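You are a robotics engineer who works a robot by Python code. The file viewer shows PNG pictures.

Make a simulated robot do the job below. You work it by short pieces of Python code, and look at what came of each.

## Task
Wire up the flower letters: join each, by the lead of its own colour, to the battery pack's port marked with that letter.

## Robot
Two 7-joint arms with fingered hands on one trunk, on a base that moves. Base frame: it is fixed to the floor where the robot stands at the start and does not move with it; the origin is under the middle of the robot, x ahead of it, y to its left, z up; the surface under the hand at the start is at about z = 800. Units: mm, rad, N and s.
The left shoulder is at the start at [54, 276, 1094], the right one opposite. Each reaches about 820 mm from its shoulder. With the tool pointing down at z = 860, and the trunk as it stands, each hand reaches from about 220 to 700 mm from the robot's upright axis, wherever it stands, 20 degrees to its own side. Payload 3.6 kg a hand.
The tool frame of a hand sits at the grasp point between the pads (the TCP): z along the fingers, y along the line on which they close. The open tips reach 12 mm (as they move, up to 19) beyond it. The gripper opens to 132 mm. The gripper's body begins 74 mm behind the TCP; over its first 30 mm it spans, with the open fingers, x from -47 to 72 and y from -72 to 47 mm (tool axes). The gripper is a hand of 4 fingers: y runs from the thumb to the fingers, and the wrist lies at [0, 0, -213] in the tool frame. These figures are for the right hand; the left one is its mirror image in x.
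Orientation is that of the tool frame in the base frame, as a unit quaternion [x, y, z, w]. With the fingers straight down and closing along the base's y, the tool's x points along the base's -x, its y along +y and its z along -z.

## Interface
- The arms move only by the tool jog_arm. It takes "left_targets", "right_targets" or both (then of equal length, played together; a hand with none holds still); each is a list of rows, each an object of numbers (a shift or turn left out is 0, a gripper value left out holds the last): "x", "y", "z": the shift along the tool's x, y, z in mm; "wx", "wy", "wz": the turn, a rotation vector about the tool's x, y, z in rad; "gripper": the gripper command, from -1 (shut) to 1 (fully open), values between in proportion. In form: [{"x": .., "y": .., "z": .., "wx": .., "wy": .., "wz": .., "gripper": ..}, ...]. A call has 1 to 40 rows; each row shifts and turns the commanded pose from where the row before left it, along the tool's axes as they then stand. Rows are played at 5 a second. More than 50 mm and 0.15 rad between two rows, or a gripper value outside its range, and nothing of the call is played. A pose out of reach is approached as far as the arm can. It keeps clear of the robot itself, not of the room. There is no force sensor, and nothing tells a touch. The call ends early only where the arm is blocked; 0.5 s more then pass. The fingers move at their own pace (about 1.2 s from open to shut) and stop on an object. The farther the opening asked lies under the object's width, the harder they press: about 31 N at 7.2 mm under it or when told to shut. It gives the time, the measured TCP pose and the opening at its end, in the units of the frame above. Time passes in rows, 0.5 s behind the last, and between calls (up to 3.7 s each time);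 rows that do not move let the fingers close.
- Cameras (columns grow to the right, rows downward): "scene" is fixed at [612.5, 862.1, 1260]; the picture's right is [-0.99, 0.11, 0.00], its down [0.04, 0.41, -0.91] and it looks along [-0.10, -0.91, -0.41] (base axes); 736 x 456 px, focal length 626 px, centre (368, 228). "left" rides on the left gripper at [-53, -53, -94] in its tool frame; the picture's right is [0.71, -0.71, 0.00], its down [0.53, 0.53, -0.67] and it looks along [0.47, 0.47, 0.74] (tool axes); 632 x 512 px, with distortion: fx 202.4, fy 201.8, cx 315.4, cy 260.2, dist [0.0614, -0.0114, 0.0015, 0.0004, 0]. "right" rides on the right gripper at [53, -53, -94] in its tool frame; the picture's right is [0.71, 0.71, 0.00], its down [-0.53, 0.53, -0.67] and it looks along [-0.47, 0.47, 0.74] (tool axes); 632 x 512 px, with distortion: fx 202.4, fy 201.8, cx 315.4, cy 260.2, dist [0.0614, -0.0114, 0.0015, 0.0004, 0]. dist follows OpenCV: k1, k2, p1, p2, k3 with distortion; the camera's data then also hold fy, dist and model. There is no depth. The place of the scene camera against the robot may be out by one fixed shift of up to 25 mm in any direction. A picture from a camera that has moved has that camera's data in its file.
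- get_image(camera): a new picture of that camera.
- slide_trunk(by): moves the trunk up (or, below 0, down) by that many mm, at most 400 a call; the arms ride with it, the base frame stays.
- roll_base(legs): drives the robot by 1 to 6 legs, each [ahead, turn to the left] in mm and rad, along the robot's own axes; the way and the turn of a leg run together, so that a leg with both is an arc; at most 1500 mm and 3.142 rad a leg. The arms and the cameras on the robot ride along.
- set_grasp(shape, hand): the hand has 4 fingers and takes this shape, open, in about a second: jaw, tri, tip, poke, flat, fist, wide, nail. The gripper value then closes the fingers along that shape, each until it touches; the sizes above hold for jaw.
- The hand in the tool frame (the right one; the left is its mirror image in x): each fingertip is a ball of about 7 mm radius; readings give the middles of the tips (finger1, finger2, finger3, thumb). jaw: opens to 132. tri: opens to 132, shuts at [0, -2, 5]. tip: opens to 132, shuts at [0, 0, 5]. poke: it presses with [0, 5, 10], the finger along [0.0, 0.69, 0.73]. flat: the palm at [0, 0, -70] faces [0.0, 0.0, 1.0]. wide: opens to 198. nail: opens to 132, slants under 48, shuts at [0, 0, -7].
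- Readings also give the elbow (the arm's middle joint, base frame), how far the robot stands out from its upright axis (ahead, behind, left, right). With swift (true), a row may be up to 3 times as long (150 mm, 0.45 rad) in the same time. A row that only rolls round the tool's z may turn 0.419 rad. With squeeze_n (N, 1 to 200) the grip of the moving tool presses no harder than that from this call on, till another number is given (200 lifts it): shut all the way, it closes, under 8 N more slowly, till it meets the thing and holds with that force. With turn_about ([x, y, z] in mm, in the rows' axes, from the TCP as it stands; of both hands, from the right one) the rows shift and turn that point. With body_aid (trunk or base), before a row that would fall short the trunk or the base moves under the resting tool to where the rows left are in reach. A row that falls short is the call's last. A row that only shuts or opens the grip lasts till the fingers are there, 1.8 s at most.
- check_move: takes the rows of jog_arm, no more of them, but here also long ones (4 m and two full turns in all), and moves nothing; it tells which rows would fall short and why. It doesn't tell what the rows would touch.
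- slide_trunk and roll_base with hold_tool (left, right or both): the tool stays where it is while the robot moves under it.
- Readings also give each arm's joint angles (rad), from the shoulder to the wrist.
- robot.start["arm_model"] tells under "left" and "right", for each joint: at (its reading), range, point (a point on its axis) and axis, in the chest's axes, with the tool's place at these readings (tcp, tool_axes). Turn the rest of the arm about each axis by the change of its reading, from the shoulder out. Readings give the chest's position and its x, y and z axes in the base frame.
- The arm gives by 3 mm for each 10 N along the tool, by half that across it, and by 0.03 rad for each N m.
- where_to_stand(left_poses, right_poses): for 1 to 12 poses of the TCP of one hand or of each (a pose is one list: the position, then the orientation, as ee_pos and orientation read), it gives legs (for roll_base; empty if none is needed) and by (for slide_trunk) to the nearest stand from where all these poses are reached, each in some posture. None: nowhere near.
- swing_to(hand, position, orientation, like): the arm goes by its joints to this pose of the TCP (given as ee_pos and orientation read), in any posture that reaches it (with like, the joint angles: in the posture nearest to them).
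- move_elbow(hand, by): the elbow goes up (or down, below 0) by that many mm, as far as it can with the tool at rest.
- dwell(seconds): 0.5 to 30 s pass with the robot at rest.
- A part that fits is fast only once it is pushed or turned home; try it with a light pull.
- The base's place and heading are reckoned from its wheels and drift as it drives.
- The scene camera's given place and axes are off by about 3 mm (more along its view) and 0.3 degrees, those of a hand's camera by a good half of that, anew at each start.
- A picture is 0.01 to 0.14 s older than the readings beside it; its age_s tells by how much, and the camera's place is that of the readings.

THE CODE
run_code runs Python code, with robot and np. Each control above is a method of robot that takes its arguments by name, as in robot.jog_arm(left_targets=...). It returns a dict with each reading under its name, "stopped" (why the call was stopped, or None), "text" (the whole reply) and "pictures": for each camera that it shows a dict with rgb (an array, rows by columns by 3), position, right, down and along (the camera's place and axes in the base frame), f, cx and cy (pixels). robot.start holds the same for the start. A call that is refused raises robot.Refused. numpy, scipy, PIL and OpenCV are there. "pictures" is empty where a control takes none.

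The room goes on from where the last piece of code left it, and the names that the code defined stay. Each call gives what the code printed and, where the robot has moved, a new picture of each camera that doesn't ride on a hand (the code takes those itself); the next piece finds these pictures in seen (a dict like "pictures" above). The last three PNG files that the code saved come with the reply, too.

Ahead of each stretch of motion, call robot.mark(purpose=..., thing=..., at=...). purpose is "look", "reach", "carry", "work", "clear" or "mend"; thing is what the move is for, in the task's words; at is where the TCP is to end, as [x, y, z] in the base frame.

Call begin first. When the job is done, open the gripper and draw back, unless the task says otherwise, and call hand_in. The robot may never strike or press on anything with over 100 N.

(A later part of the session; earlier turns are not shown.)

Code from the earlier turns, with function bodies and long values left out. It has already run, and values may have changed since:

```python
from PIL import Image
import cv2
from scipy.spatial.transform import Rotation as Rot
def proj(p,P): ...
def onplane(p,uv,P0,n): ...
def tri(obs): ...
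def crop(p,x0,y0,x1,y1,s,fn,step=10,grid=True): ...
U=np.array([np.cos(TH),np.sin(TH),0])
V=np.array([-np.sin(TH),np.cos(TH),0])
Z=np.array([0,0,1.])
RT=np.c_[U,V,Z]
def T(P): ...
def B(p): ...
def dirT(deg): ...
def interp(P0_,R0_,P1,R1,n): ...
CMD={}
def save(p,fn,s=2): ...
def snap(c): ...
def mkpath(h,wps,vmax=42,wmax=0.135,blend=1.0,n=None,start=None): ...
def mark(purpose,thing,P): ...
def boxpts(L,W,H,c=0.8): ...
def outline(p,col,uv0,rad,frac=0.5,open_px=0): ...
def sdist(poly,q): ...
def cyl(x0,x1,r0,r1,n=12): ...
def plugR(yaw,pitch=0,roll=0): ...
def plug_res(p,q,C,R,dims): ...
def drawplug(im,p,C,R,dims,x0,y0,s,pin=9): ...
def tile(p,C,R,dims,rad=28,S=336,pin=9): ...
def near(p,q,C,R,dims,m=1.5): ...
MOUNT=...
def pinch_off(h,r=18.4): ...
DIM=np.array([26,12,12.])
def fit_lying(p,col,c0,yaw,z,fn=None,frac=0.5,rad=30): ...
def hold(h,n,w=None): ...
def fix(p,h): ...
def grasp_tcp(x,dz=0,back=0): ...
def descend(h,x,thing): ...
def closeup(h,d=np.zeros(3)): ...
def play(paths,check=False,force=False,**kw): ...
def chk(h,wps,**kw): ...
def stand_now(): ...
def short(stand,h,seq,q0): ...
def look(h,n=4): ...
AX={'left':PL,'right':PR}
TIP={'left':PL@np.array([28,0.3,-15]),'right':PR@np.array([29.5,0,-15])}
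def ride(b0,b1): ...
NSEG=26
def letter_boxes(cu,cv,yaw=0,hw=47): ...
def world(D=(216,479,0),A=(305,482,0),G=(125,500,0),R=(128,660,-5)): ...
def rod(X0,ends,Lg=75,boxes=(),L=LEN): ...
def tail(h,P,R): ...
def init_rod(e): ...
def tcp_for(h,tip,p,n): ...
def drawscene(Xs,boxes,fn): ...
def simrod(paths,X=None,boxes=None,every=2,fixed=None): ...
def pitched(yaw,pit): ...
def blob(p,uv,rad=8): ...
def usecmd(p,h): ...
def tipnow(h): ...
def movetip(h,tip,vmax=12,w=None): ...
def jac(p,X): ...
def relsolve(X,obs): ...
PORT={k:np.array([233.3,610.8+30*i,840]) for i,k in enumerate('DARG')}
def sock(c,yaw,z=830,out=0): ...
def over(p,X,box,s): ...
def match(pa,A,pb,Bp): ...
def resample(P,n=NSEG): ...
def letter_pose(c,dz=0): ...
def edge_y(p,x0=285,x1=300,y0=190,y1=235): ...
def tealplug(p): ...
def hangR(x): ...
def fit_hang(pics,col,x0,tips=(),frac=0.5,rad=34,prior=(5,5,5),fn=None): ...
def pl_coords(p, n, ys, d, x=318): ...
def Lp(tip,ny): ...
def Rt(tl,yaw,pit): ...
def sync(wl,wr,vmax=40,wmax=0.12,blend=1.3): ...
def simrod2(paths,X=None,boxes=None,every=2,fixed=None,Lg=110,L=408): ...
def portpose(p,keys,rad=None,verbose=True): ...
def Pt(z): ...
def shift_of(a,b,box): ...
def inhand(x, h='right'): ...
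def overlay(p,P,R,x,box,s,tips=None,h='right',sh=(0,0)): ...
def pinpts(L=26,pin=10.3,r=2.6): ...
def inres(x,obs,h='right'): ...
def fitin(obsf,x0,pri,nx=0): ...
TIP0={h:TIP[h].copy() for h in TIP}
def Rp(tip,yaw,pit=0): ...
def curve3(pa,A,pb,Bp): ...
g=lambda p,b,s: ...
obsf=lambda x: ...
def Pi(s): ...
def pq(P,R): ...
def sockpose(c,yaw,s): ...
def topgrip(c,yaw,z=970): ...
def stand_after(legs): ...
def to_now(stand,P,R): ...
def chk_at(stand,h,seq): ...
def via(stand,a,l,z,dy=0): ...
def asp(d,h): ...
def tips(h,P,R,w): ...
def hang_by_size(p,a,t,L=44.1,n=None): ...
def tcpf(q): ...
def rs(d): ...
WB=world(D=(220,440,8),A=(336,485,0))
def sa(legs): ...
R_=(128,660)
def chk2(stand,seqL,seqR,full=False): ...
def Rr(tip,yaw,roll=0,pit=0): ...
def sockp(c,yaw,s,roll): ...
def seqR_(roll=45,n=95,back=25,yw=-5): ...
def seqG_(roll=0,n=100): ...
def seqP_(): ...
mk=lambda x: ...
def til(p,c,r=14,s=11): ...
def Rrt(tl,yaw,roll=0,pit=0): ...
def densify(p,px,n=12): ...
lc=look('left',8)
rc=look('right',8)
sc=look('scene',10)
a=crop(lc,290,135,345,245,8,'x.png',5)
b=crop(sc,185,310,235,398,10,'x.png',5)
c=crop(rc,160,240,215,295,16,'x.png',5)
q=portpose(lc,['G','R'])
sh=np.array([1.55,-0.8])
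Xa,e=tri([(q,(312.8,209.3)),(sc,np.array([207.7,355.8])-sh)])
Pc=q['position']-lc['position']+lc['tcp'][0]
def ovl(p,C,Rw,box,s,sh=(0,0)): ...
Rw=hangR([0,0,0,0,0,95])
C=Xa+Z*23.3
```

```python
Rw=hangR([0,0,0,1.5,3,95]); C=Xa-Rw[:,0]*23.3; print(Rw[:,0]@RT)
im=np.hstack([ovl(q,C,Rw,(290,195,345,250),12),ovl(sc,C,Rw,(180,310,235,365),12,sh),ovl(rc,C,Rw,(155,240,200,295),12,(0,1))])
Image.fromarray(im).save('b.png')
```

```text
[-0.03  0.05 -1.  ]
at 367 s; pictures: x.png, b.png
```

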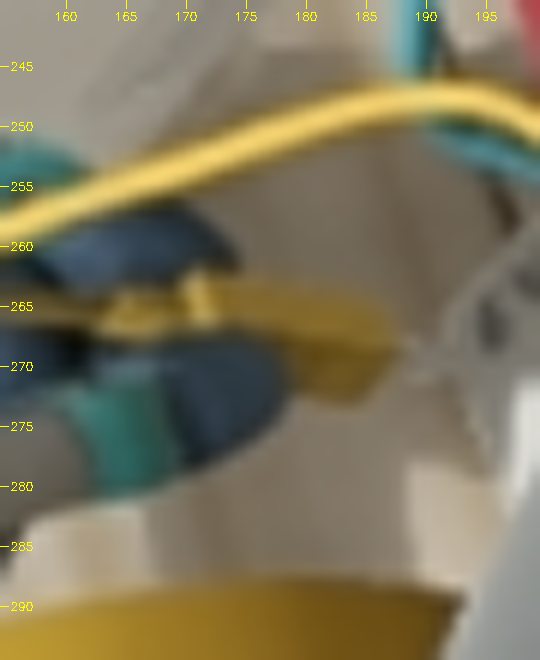

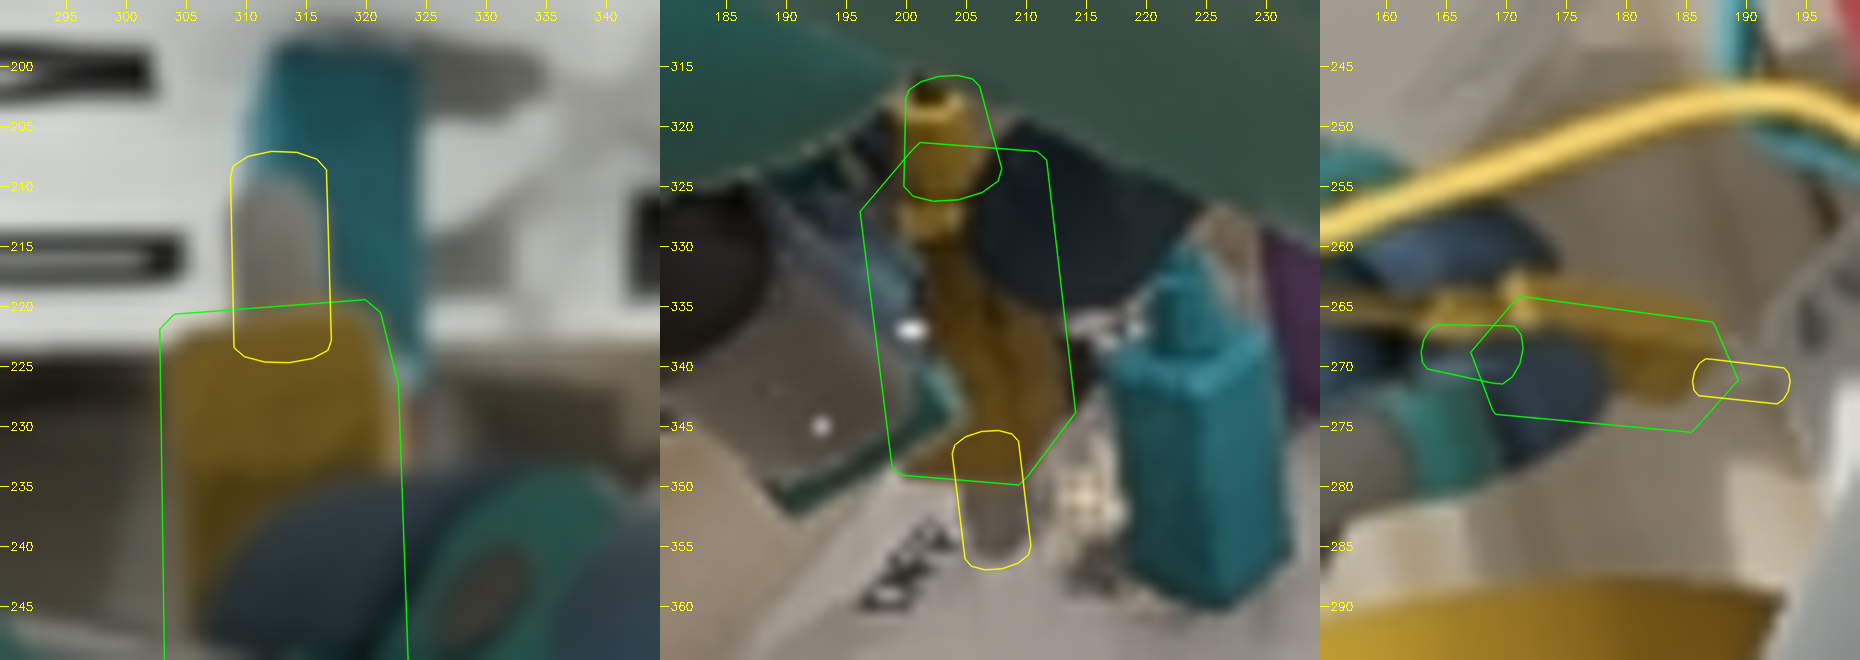

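```python
P,R=CMD['left']; Xa=B([230.8,679.3,870.3])
Pq=q['position']-lc['position']+lc['tcp'][0]
TIP['left']=R.T@(Xa-Pq); Rw=hangR([0,0,0,3.5,3,95]); AX['left']=R.T@Rw
DQ=Pq-P; print(TIP['left'],TIP0['left'],DQ@RT)
Pn,Rn=tcp_for('left',np.array([233.3,670.8,844.5]),-Z,dirT(95)); Pn=Pn-DQ
print(T(Pn)-T(P),Rot.from_matrix(Rn@R.T).as_rotvec()@RT)
mark('carry','yellow lead to port R',Pn)
r=play({'left':mkpath('left',[(Pn+Z*10,Rn,None,9),(Pn,Rn,None,6)],blend=0.8)})
```

```text
[-9.   -2.89 32.09] [-2.72 -2.29 32.99] [1.36 3.59 0.19]
[  0.59  -6.86 -26.15] [-0.05 -0.06 -0.  ]
left tcp [236.12 680.72 874.9 ] err [ 1.42  1.6  -0.55] rot [ 5.  4. -2.] gap 18.2 q [ 1.36  0.76 -1.09  0.89 -1.13  1.35  1.01] el [ -54.  875. 1053.]
at 369 s; pictures: scene
```

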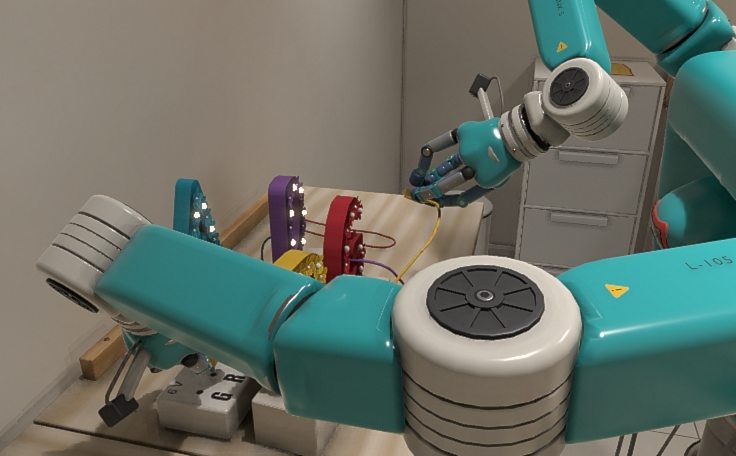

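```python
lc=look('left',8); sc=look('scene',10)
a=crop(lc,290,165,345,245,11,'x.png',5); b=crop(sc,190,342,240,397,16,'x.png',5)
Image.fromarray(np.hstack([a,b])).save('b.png')
print(T(lc['tcp'][0]),T(CMD['left'][0]))
```

```text
[235.84 679.93 875.42] [234.71 679.12 875.45]
at 369 s; pictures: x.png, b.png
```

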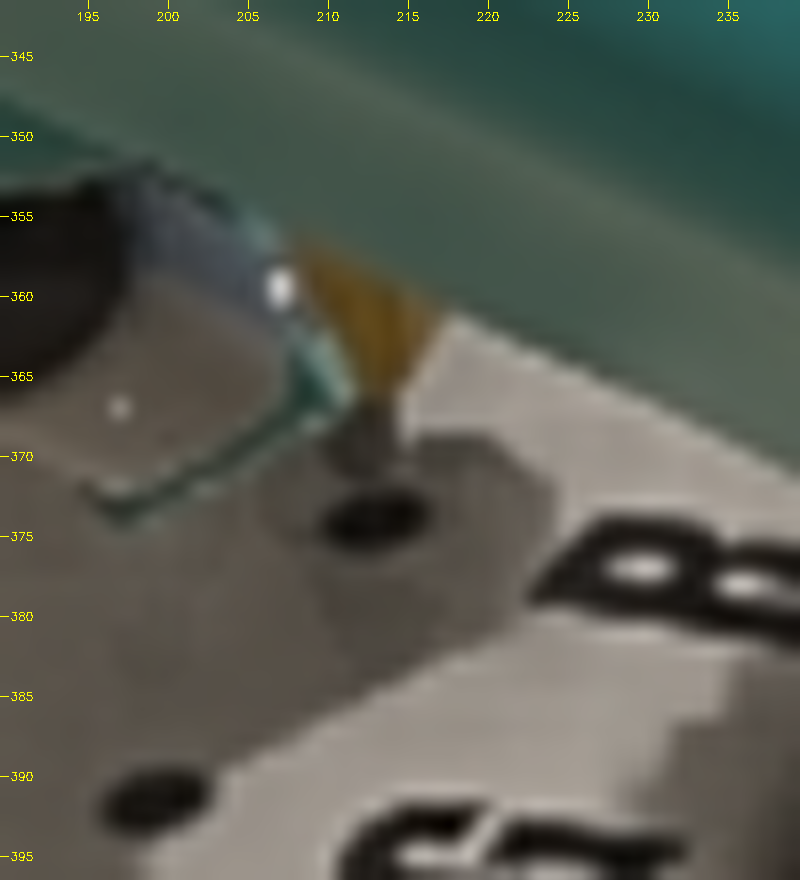

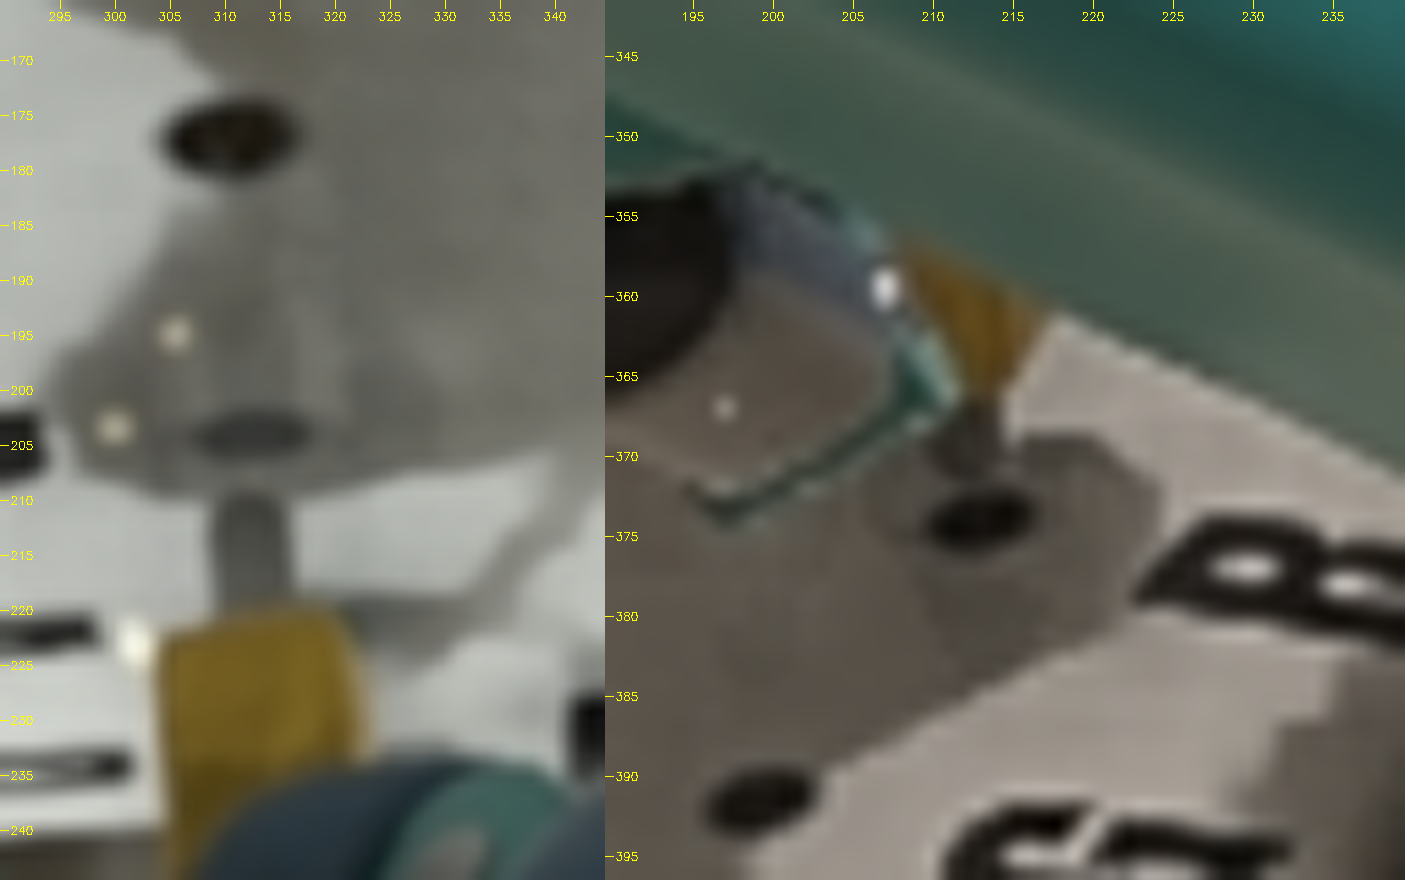

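```python
q=portpose(lc,['G','R'])
def relpin(q,pl,hl,sc,ps,hs,k):
    H=B(PORT[k]); X,e=tri([(q,np.array(pl)-hl+proj(q,H)[0]),(sc,np.array(ps)-hs+proj(sc,H)[0])]); return (X-H)@RT,e
print(relpin(q,(312.3,209),np.array((312.3,204.2)),sc,(212.1,371.6),np.array((212.8,374.05)),'R'))
Pq=q['position']-lc['position']+lc['tcp'][0]; print('by hand cam',T(Pq+lc['tcp'][1]@TIP['left'])-PORT['R'])
print(proj(sc,B(np.array(PORT['R'])+[0,0,4]))-proj(sc,B(PORT['R'])), proj(q,B(np.array(PORT['R'])+[0,0,4]))-proj(q,B(PORT['R'])))
```

```text
[('G', array([310.9, 177.1]), array([11.25,  6.62])), ('R', array([312.4, 204.1]), array([10.62,  4.25]))]
shift [-1.5  3.3 -0.   0.1 -0.   8.6] res [-0.22  0.02  0.28 -0.02] sd [0.43 1.01 1.07 4.   4.   2.96]
(array([-0.2 ,  1.09,  4.1 ]), [array([-0., -0.]), array([-0. , -0.1])])
by hand cam [-1.79  0.61  4.24]
[[-0.39 -3.1 ]] [[0.32 5.34]]
at 369 s; pictures: none, as the robot has not moved
```

```python
P,R=CMD['left']; P1=P+RT@np.array([0.3,-0.9,-1.5]); P2=P1-Z*10; PIN0=P1+Z*1.5
mark('work','yellow plug into port R',P2)
r=play({'left':mkpath('left',[(P1,R,None,2),(P2,R,None,2.5)],blend=0.5)}); print(r['left_fingertips'])
```

```text
left tcp [236.2  679.14 866.6 ] err [1.2  0.92 2.65] rot [-0.  1.  0.] gap 18.2 q [ 1.35  0.74 -1.09  0.87 -1.13  1.33  0.99] el [ -52.  871. 1048.]
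[[14.6, 0.2, -16.0], [0.6, 15.3, 3.4], [10.8, 0.1, 2.7], [-0.2, -0.6, -3.6]]
at 370 s; pictures: scene
```

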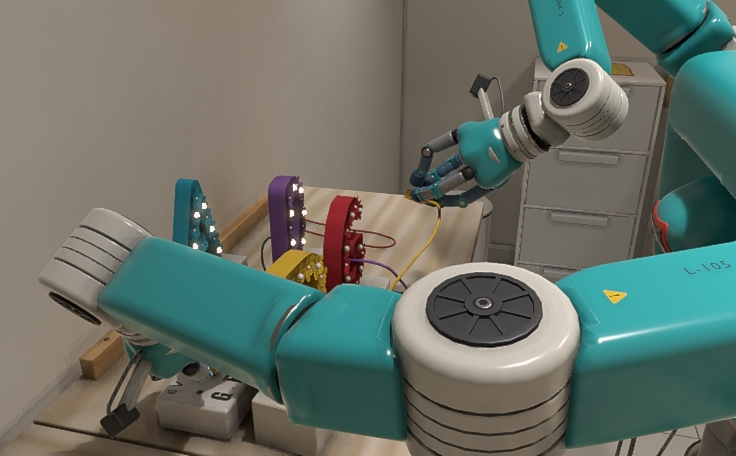

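```python
lc=look('left',6); sc=look('scene',6)
a=crop(lc,290,175,345,255,11,'x.png',5); b=crop(sc,190,342,240,397,16,'x.png',5)
Image.fromarray(np.hstack([a,b])).save('b.png')
print(T(lc['tcp'][0]),T(CMD['left'][0]))
```

```text
[235.89 678.79 866.46] [235.01 678.22 863.95]
at 370 s; pictures: x.png, b.png
```

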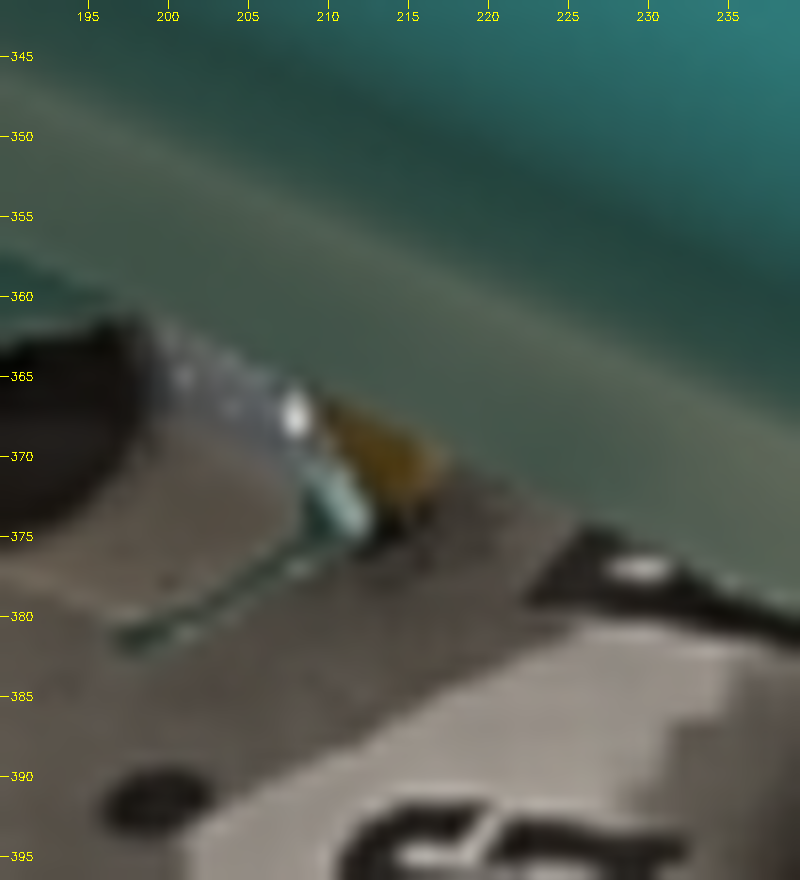

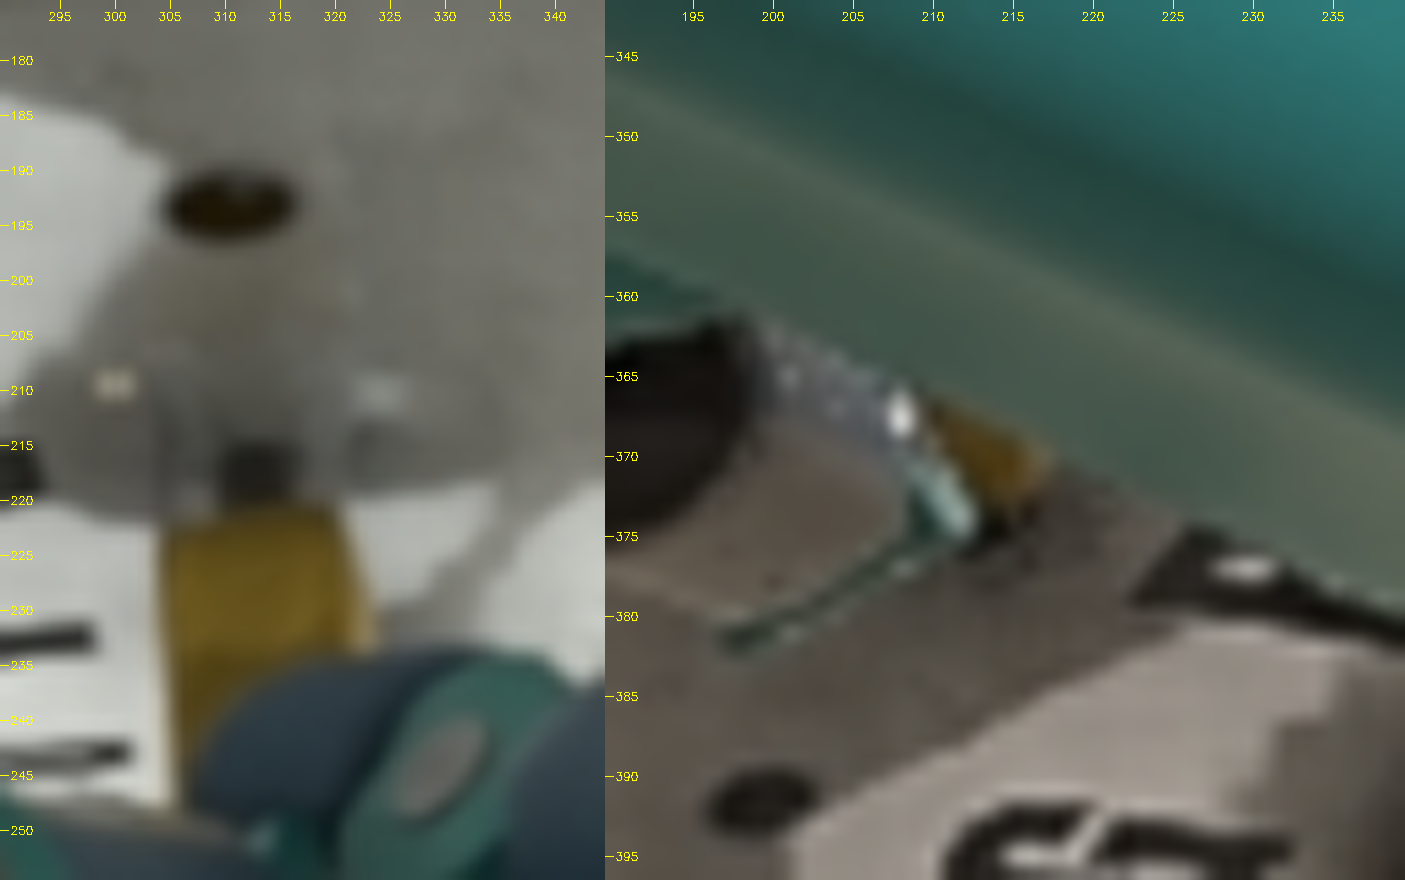

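```python
P,R=CMD['left']; P2=P-Z*9.5
mark('work','yellow plug into port R',P2)
r=play({'left':mkpath('left',[(P2,R,None,2.5)],blend=0.5)}); print(r['left_fingertips'])
```

```text
left tcp [237.88 679.8  858.9 ] err [2.87 1.58 4.45] rot [-1. -1.  1.] gap 18.3 q [ 1.34  0.74 -1.09  0.86 -1.13  1.32  0.98] el [ -51.  873. 1043.]
[[14.6, 0.2, -16.0], [0.6, 15.3, 3.4], [10.8, 0.1, 2.7], [-0.2, -0.6, -3.6]]
at 371 s; pictures: scene
```

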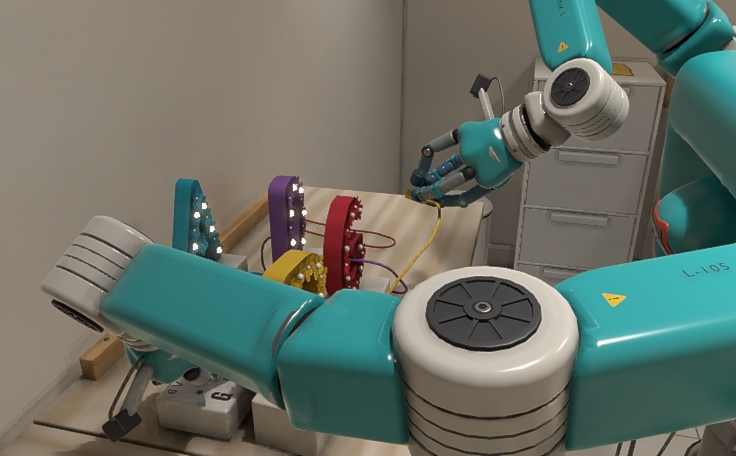

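```python
lc=look('left',6)
a=crop(lc,290,175,345,255,11,'b.png',5); print(blob(lc,(310,202),12))
print(T(lc['tcp'][0]),T(CMD['left'][0]))
```

```text
(array([309.93, 202.63]), array([11.62,  5.25]))
[236.04 677.5  861.3 ] [235.01 678.22 854.45]
at 371 s; pictures: b.png
```

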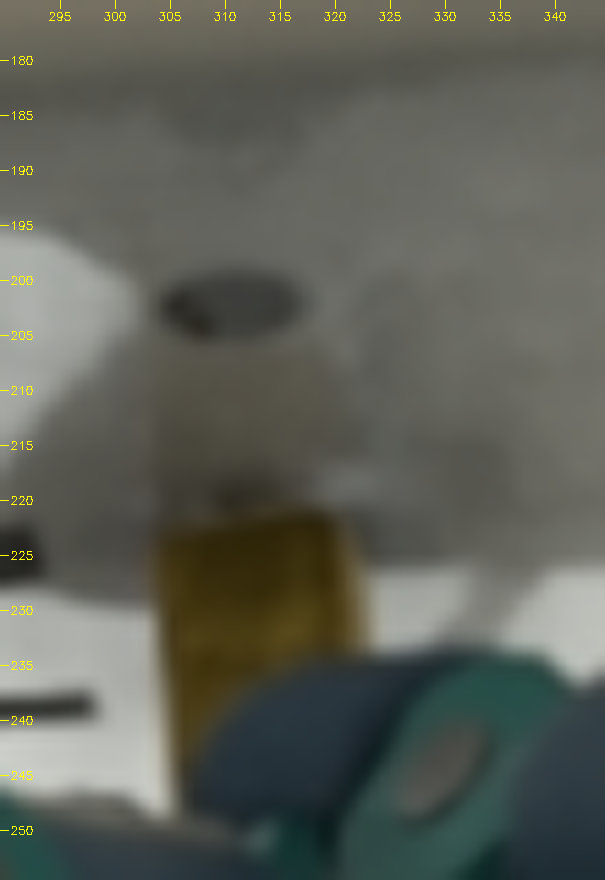

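```python
P,R=CMD['left']; P3=P+Z*8.8
mark('work','yellow plug in port R (light pull)',P3)
r=play({'left':mkpath('left',[(P3,R,None,3)],blend=0.5)})
```

```text
left tcp [236.36 680.38 861.9 ] err [ 1.35  2.16 -1.35] rot [10.  7. -2.] gap 18.2 q [ 1.34  0.74 -1.09  0.87 -1.13  1.33  0.99] el [ -50.  874. 1045.]
at 372 s; pictures: scene
```

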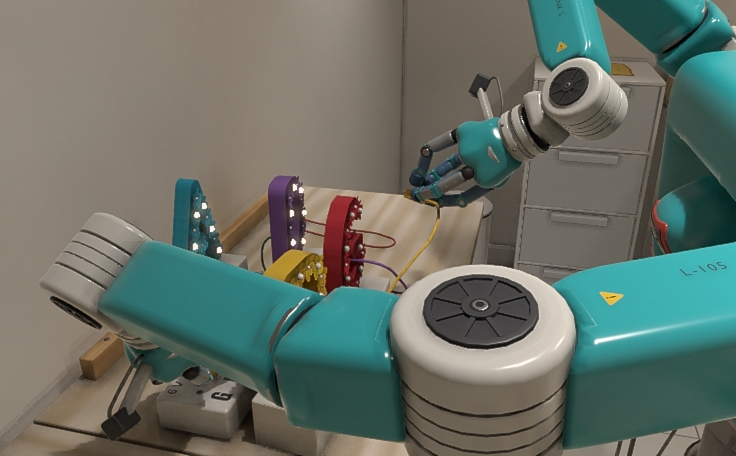

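```python
lc=look('left',6); rc=look('right',4)
a=crop(lc,290,175,345,255,11,'b.png',5); print(blob(lc,(310,202),12))
print(T(lc['tcp'][0]),T(CMD['left'][0])); save(rc,'r.png')
```

```text
(array([310.2 , 202.27]), array([11.25,  5.25]))
[234.94 677.49 860.76] [235.01 678.22 863.25]
at 372 s; pictures: b.png, r.png
```

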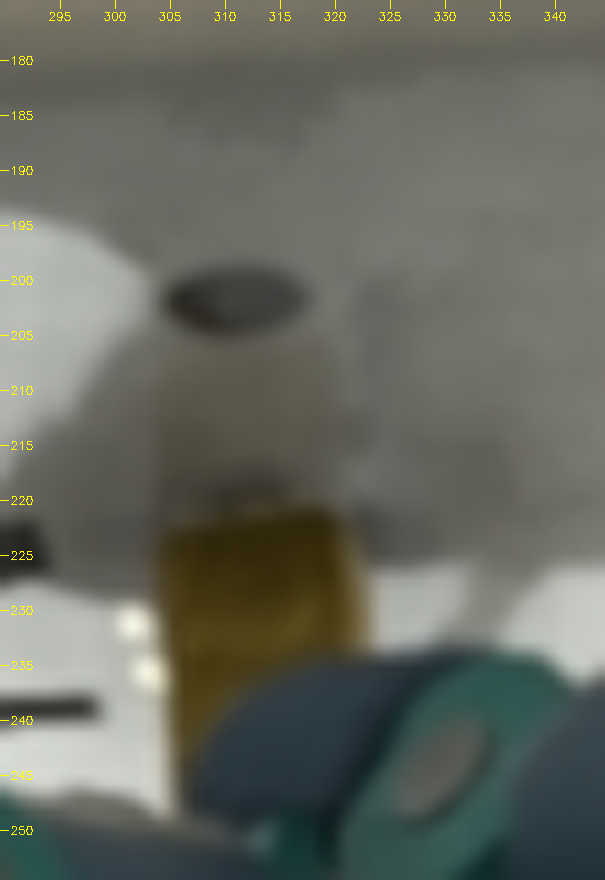

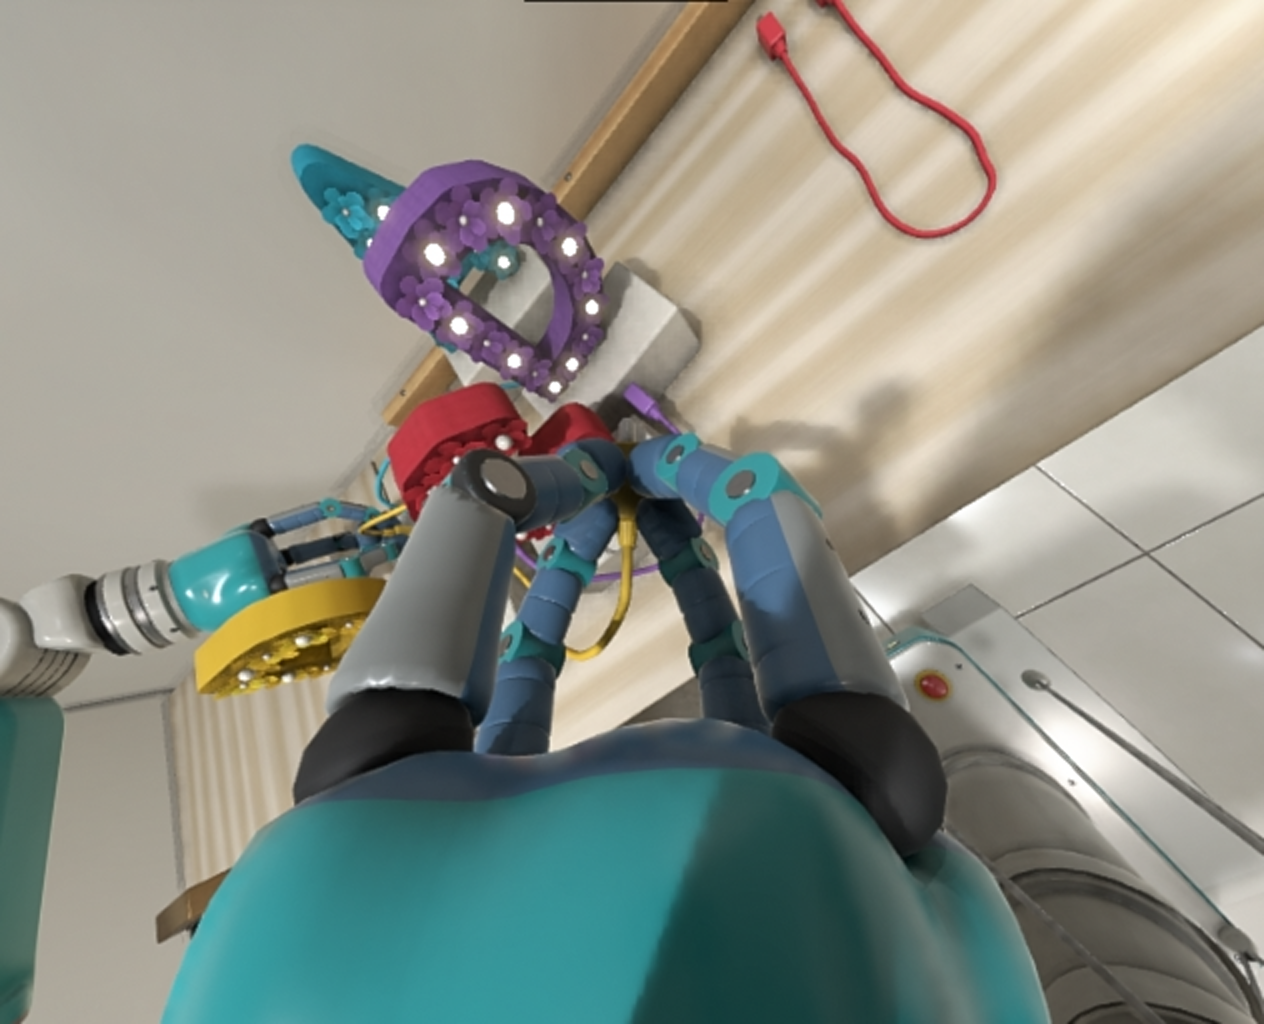

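```python
P,R=CMD['left']; Pn=P-Z*2.0
for w in (16,26,32): print(w,tips('left',Pn+DQ,R,w))
print(R[:,2]@RT)
# letter R geometry from earlier left pictures
print(topgrip(R_,-5,972)[0]@np.eye(3), T(topgrip(R_,-5,972)[0]))
Rt_=topgrip(R_,-5,972)[1]; print(tips('left',*topgrip(R_,-5,972),70))
print(T(topgrip(R_,-5,972)[0]+Rt_@MOUNT['left'][0]))
im=cv2.resize(rc['rgb'],None,fx=3,fy=3,interpolation=cv2.INTER_CUBIC).copy()
p0=robot.start['pictures']['scene']; s_old=snap('scene'); s_old['rgb']=p0['rgb']
im=crop(s_old,240,235,375,456,5,'x.png',10)
for cu,cv_,an,hu,hv,z0,z1 in [(128,660,np.radians(-5),34,60,800,854),(140,659,np.radians(-5),12,47,854,984)]:
    c=np.array([[1,1],[1,-1],[-1,-1],[-1,1]])*[hu,hv]@np.array([[np.cos(an),np.sin(an)],[-np.sin(an),np.cos(an)]])+[cu,cv_]
    for z in (z0,z1): cv2.polylines(im,[((proj(s_old,[B([*k,z]) for k in c])+sh-[240,235]+.5)*5).astype(np.int32)],True,(255,0,0),1)
Image.fromarray(im).save('b.png')
print(T(onplane(s_old,np.array(blob(s_old,(341,392),7)[0])-sh,B([94,661,0]),dirT(-5))))
```

```text
16 [array([246., 670., 864.]), array([225., 671., 863.]), array([227., 688., 851.]), array([248., 687., 852.])]
26 [array([250., 667., 867.]), array([222., 668., 865.]), array([223., 691., 848.]), array([252., 690., 850.])]
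32 [array([252., 665., 868.]), array([219., 666., 866.]), array([221., 693., 847.]), array([254., 691., 849.])]
[ 0.03 -0.59 -0.81]
[616.8  327.15 972.  ] [138.96 659.04 972.  ]
[array([166., 627., 967.]), array([107., 632., 967.]), array([112., 691., 967.]), array([171., 686., 967.])]
[ 145.83  734.39 1066.2 ]
[ 94.22 663.47 839.29]
at 372 s; pictures: x.png, b.png
```

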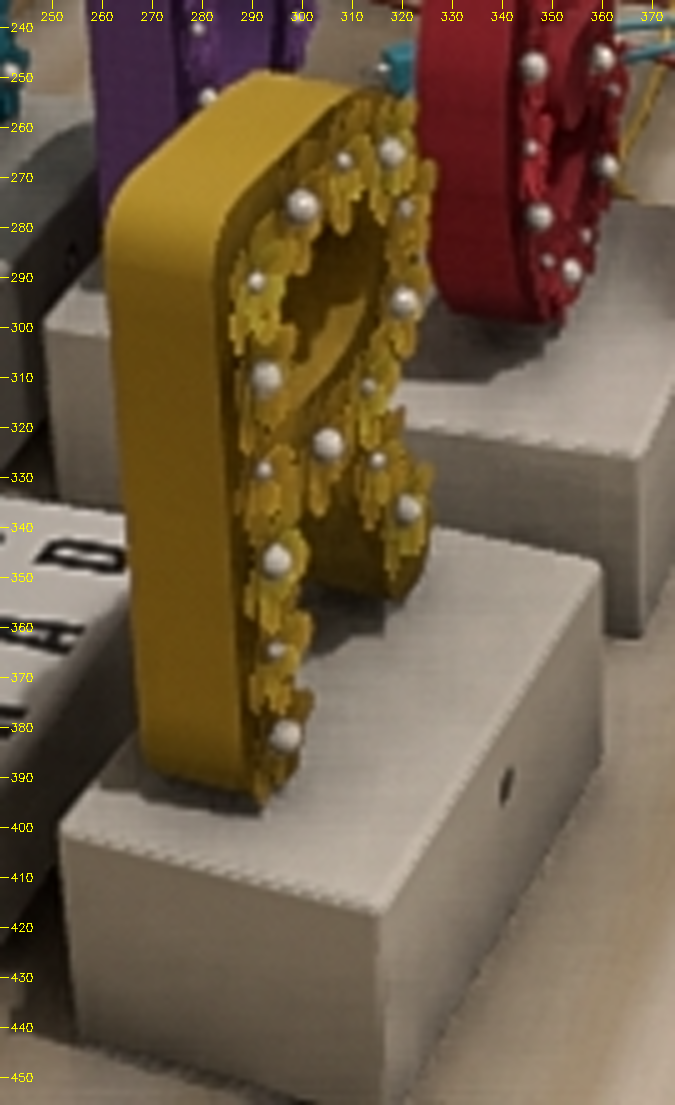

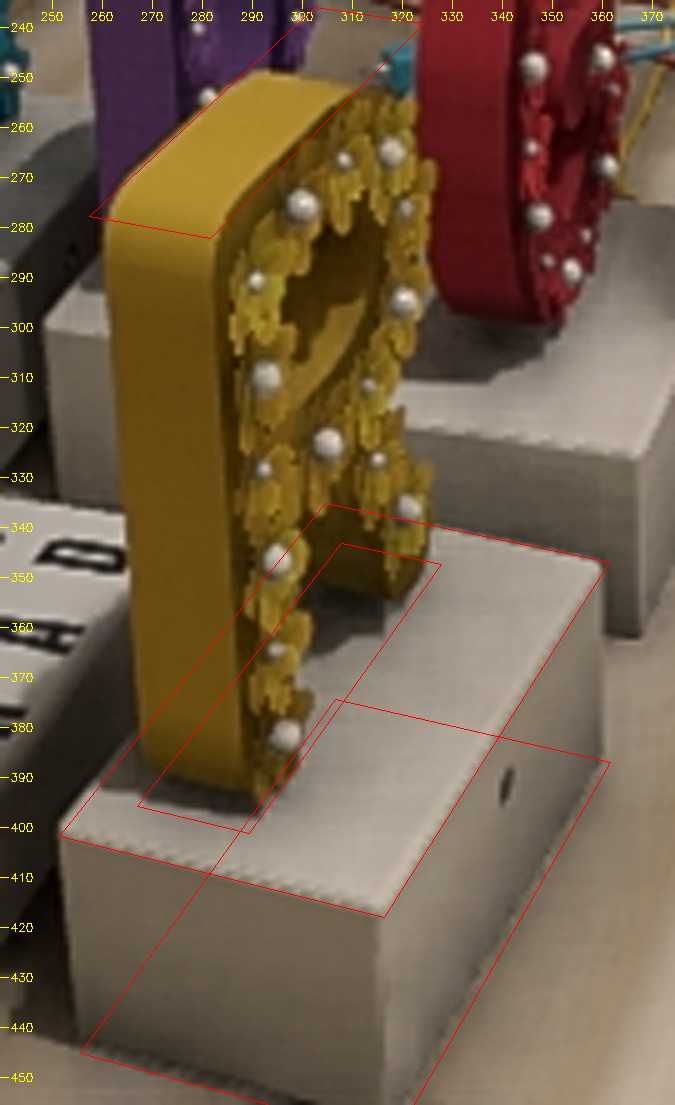

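```python
FIX={'left':(np.array([233.3,670.8,873.]),np.array([0,0,1.]))}
e=[FIX['left'],tail('right',*CMD['right'])]; X0=np.array([[233,671,873],[228,660,905],[205,600,905],[140,570,880],[70,540,870],[30,490,920],list(e[1][0])],float)
t=np.r_[0,np.cumsum(np.linalg.norm(np.diff(X0,axis=0),axis=1))]; X0=np.c_[[np.interp(np.linspace(0,t[-1],NSEG+1),t,X0[:,k]) for k in range(3)]].T
Xn=rod(X0,e,68,WB,408)
P,R=CMD['left']; Pn=P-Z*1.5
Pt_,Rt_=topgrip((127,668),-5,972); Pt_=Pt_-DQ
Ra=interp(P,R,Pt_,Rt_,10)
wl=[(Pn-R[:,2]*45+Z*5,R,30,14),(B([228,712,1000]),Ra[3][1],50),(Pt_+Z*62+U*30,Ra[8][1],70),(Pt_+Z*35,Rt_,72)]
wr=[Rr([78,435,975],-33,30),Rr([62,520,960],-22,40),Rr([52,615,915],-10,48),Rr([58,655,865],-5,50)]
pp=sync(wl,wr,vmax=30,wmax=0.11); play(pp,check=True)
pp2=dict(right=pp['right']+mkpath('right',[sockp(R_,-5,-15,50),sockp(R_,-5,10,50)],vmax=10,start=pp['right'][-1][:2]))
Xs=simrod2(pp2,X=Xn,boxes=WB,Lg=68,fixed=FIX); drawscene(Xs,WB,'a.png'); print(Xs[-1][::2].round())
```

```text
15 rows: every row is in reach
left fingertips at the last pose, as now bent (base frame): [[623.0, 319.0, 1024.0], [604.0, 329.0, 1005.0], [622.0, 323.0, 1006.0], [619.0, 334.0, 1012.0]]
right fingertips at the last pose, as now bent (base frame): [[516.0, 346.0, 868.0], [511.0, 358.0, 858.0], [516.0, 368.0, 873.0], [520.0, 354.0, 879.0]]
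dist [311. 309. 307. 305. 300. 288. 276. 266. 254. 243. 235. 228. 221. 219.
 219. 218. 214. 209. 205. 200. 193. 184. 177. 176.]
[[233. 671. 873.]
 [226. 663. 900.]
 [204. 642. 902.]
 [184. 624. 886.]
 [165. 609. 866.]
 [146. 596. 844.]
 [123. 586. 825.]
 [ 96. 581. 811.]
 [ 66. 582. 803.]
 [ 37. 593. 802.]
 [ 16. 616. 807.]
 [ 12. 643. 820.]
 [ 31. 664. 833.]
 [ 61. 666. 837.]]
at 372 s; pictures: scene, a.png
```

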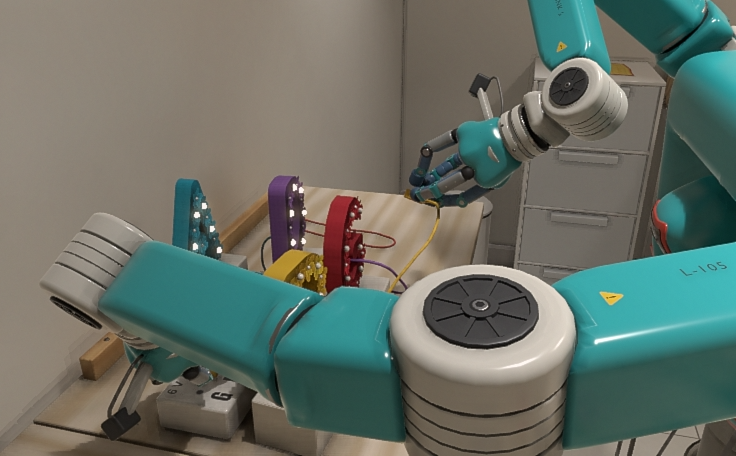

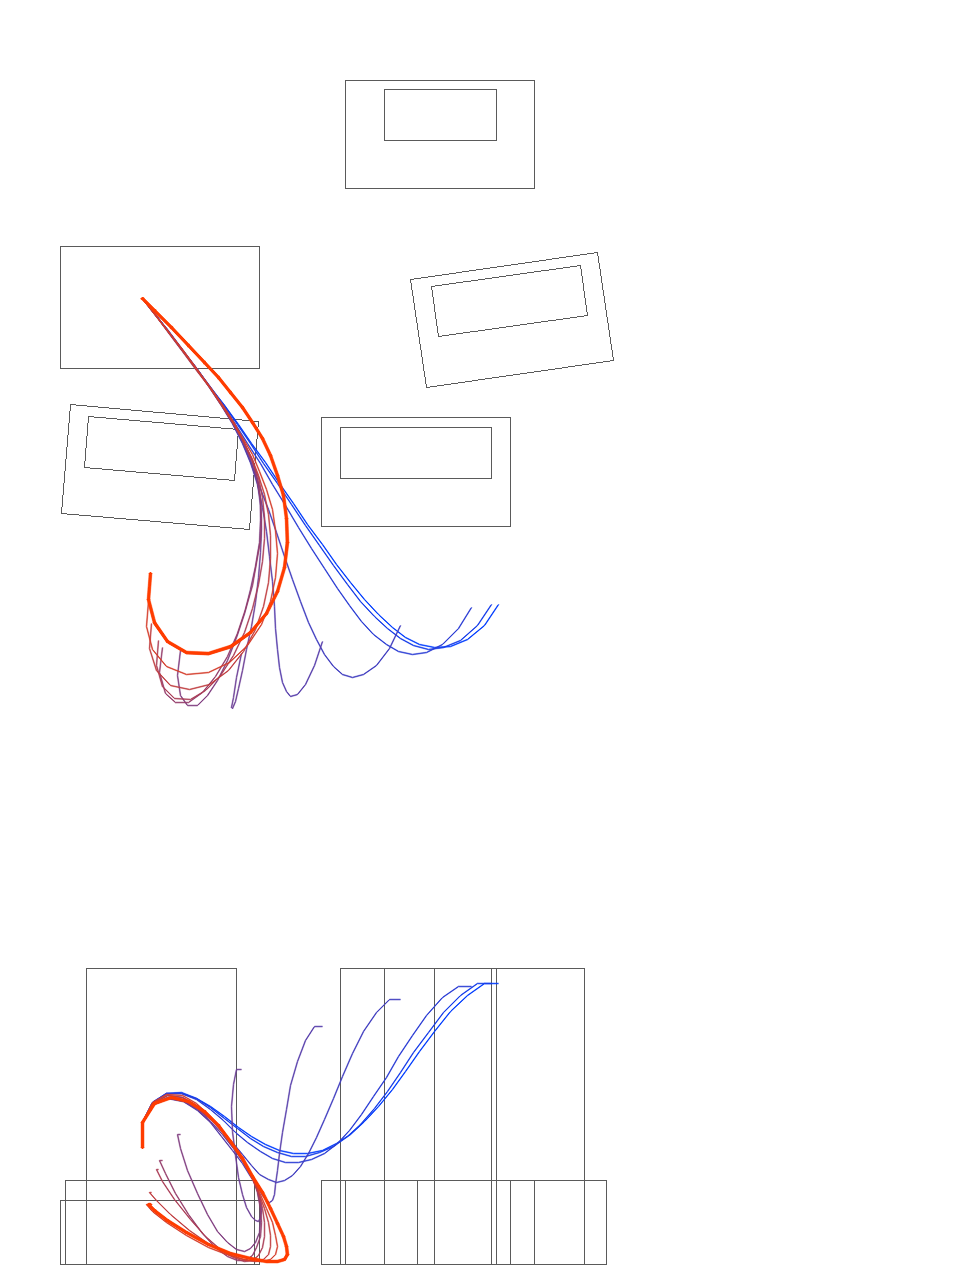

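```python
P,R=CMD['left']; Pn=P-Z*1.6
mark('clear','yellow plug in port R',Pn-R[:,2]*45)
r=play({'left':[(Pn,R,16),(Pn+Z*0.3,R,26),(Pn+Z*0.8,R,28)]}); print(r['left_fingertips'])
if max(t[0] for t in r['left_fingertips'][:1])<-12:
    r=play({'left':mkpath('left',[(Pn-R[:,2]*45+Z*5,R,32,12)],blend=0.8)})
```

```text
left tcp [237.4  681.86 864.  ] err [2.39 3.64 1.55] rot [6. 2. 1.] gap 27.2 q [ 1.35  0.74 -1.09  0.87 -1.13  1.33  0.99] el [ -52.  873. 1049.]
[[-20.5, -0.5, 5.2], [-0.1, 20.6, 4.5], [22.1, 0.6, 6.0], [-0.5, -21.3, 6.1]]
left tcp [233.84 707.74 906.2 ] err [0.24 3.08 3.16] rot [6. 2. 1.] gap 30.4 q [ 1.39  0.81 -1.07  0.87 -1.1   1.41  0.99] el [ -55.  886. 1070.]
at 375 s; pictures: scene
```

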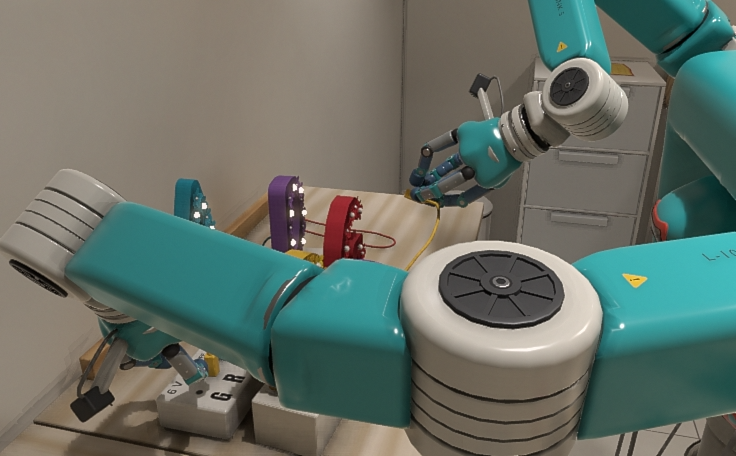

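```python
lc=look('left',4); save(lc,'l.png')
```

```text
at 375 s; pictures: l.png
```

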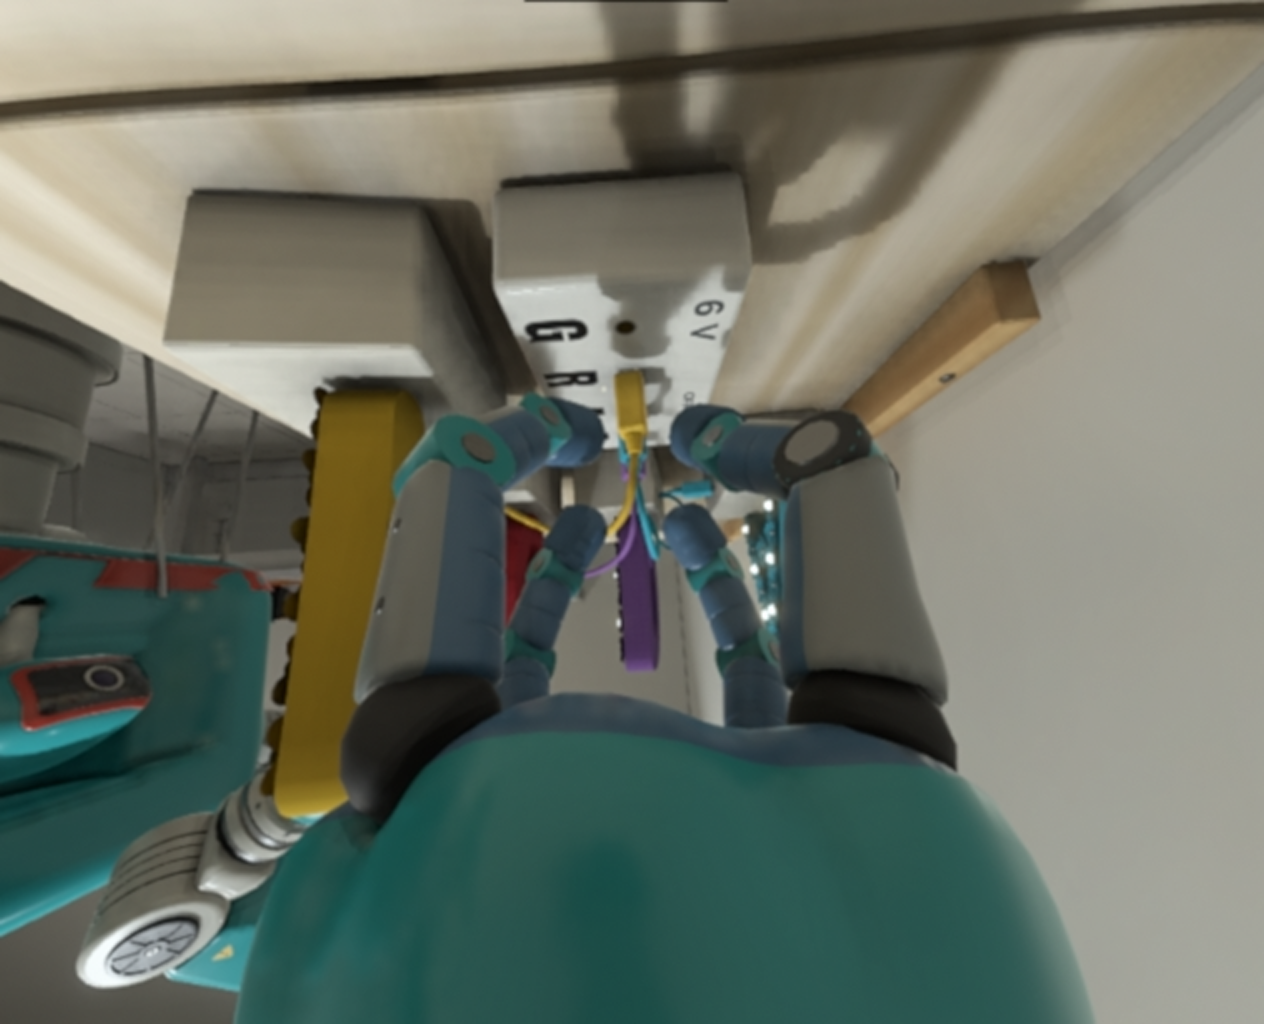

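```python
wl2=wl[1:]; wr2=[Rr([66,500,963],-26,37),Rr([52,605,920],-10,48),Rr([58,655,865],-5,50)]
pp=sync(wl2,wr2,vmax=30,wmax=0.11)
mark('carry','yellow lead to the socket of R',pp['right'][-1][0])
r=play(pp)
```

```text
left tcp [ 138.38  665.74 1007.3 ] err [1.78 2.29 0.49] rot [6. 0. 2.] gap 71.3 q [ 1.77  0.87 -1.28  1.41 -1.32  1.72  1.6 ] el [ -60.  866. 1175.]
right tcp [ 30.78 644.66 872.  ] err [ 0.57 -2.39 -1.68] rot [-3.  2.  1.] gap 6.1 q [ 1.83  0.04 -1.74  1.79  0.4  -1.4  -0.85] el [ -33.  325. 1111.]
at 379 s; pictures: scene
```

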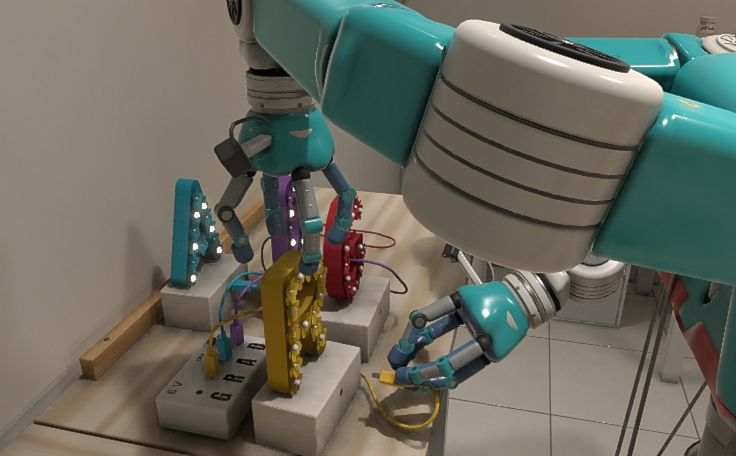

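```python
lc=look('left',6); rc=look('right',6); sc=look('scene',6); save(lc,'l.png'); save(rc,'r.png'); save(sc,'s.png')
```

```text
at 379 s; pictures: l.png, r.png, s.png
```

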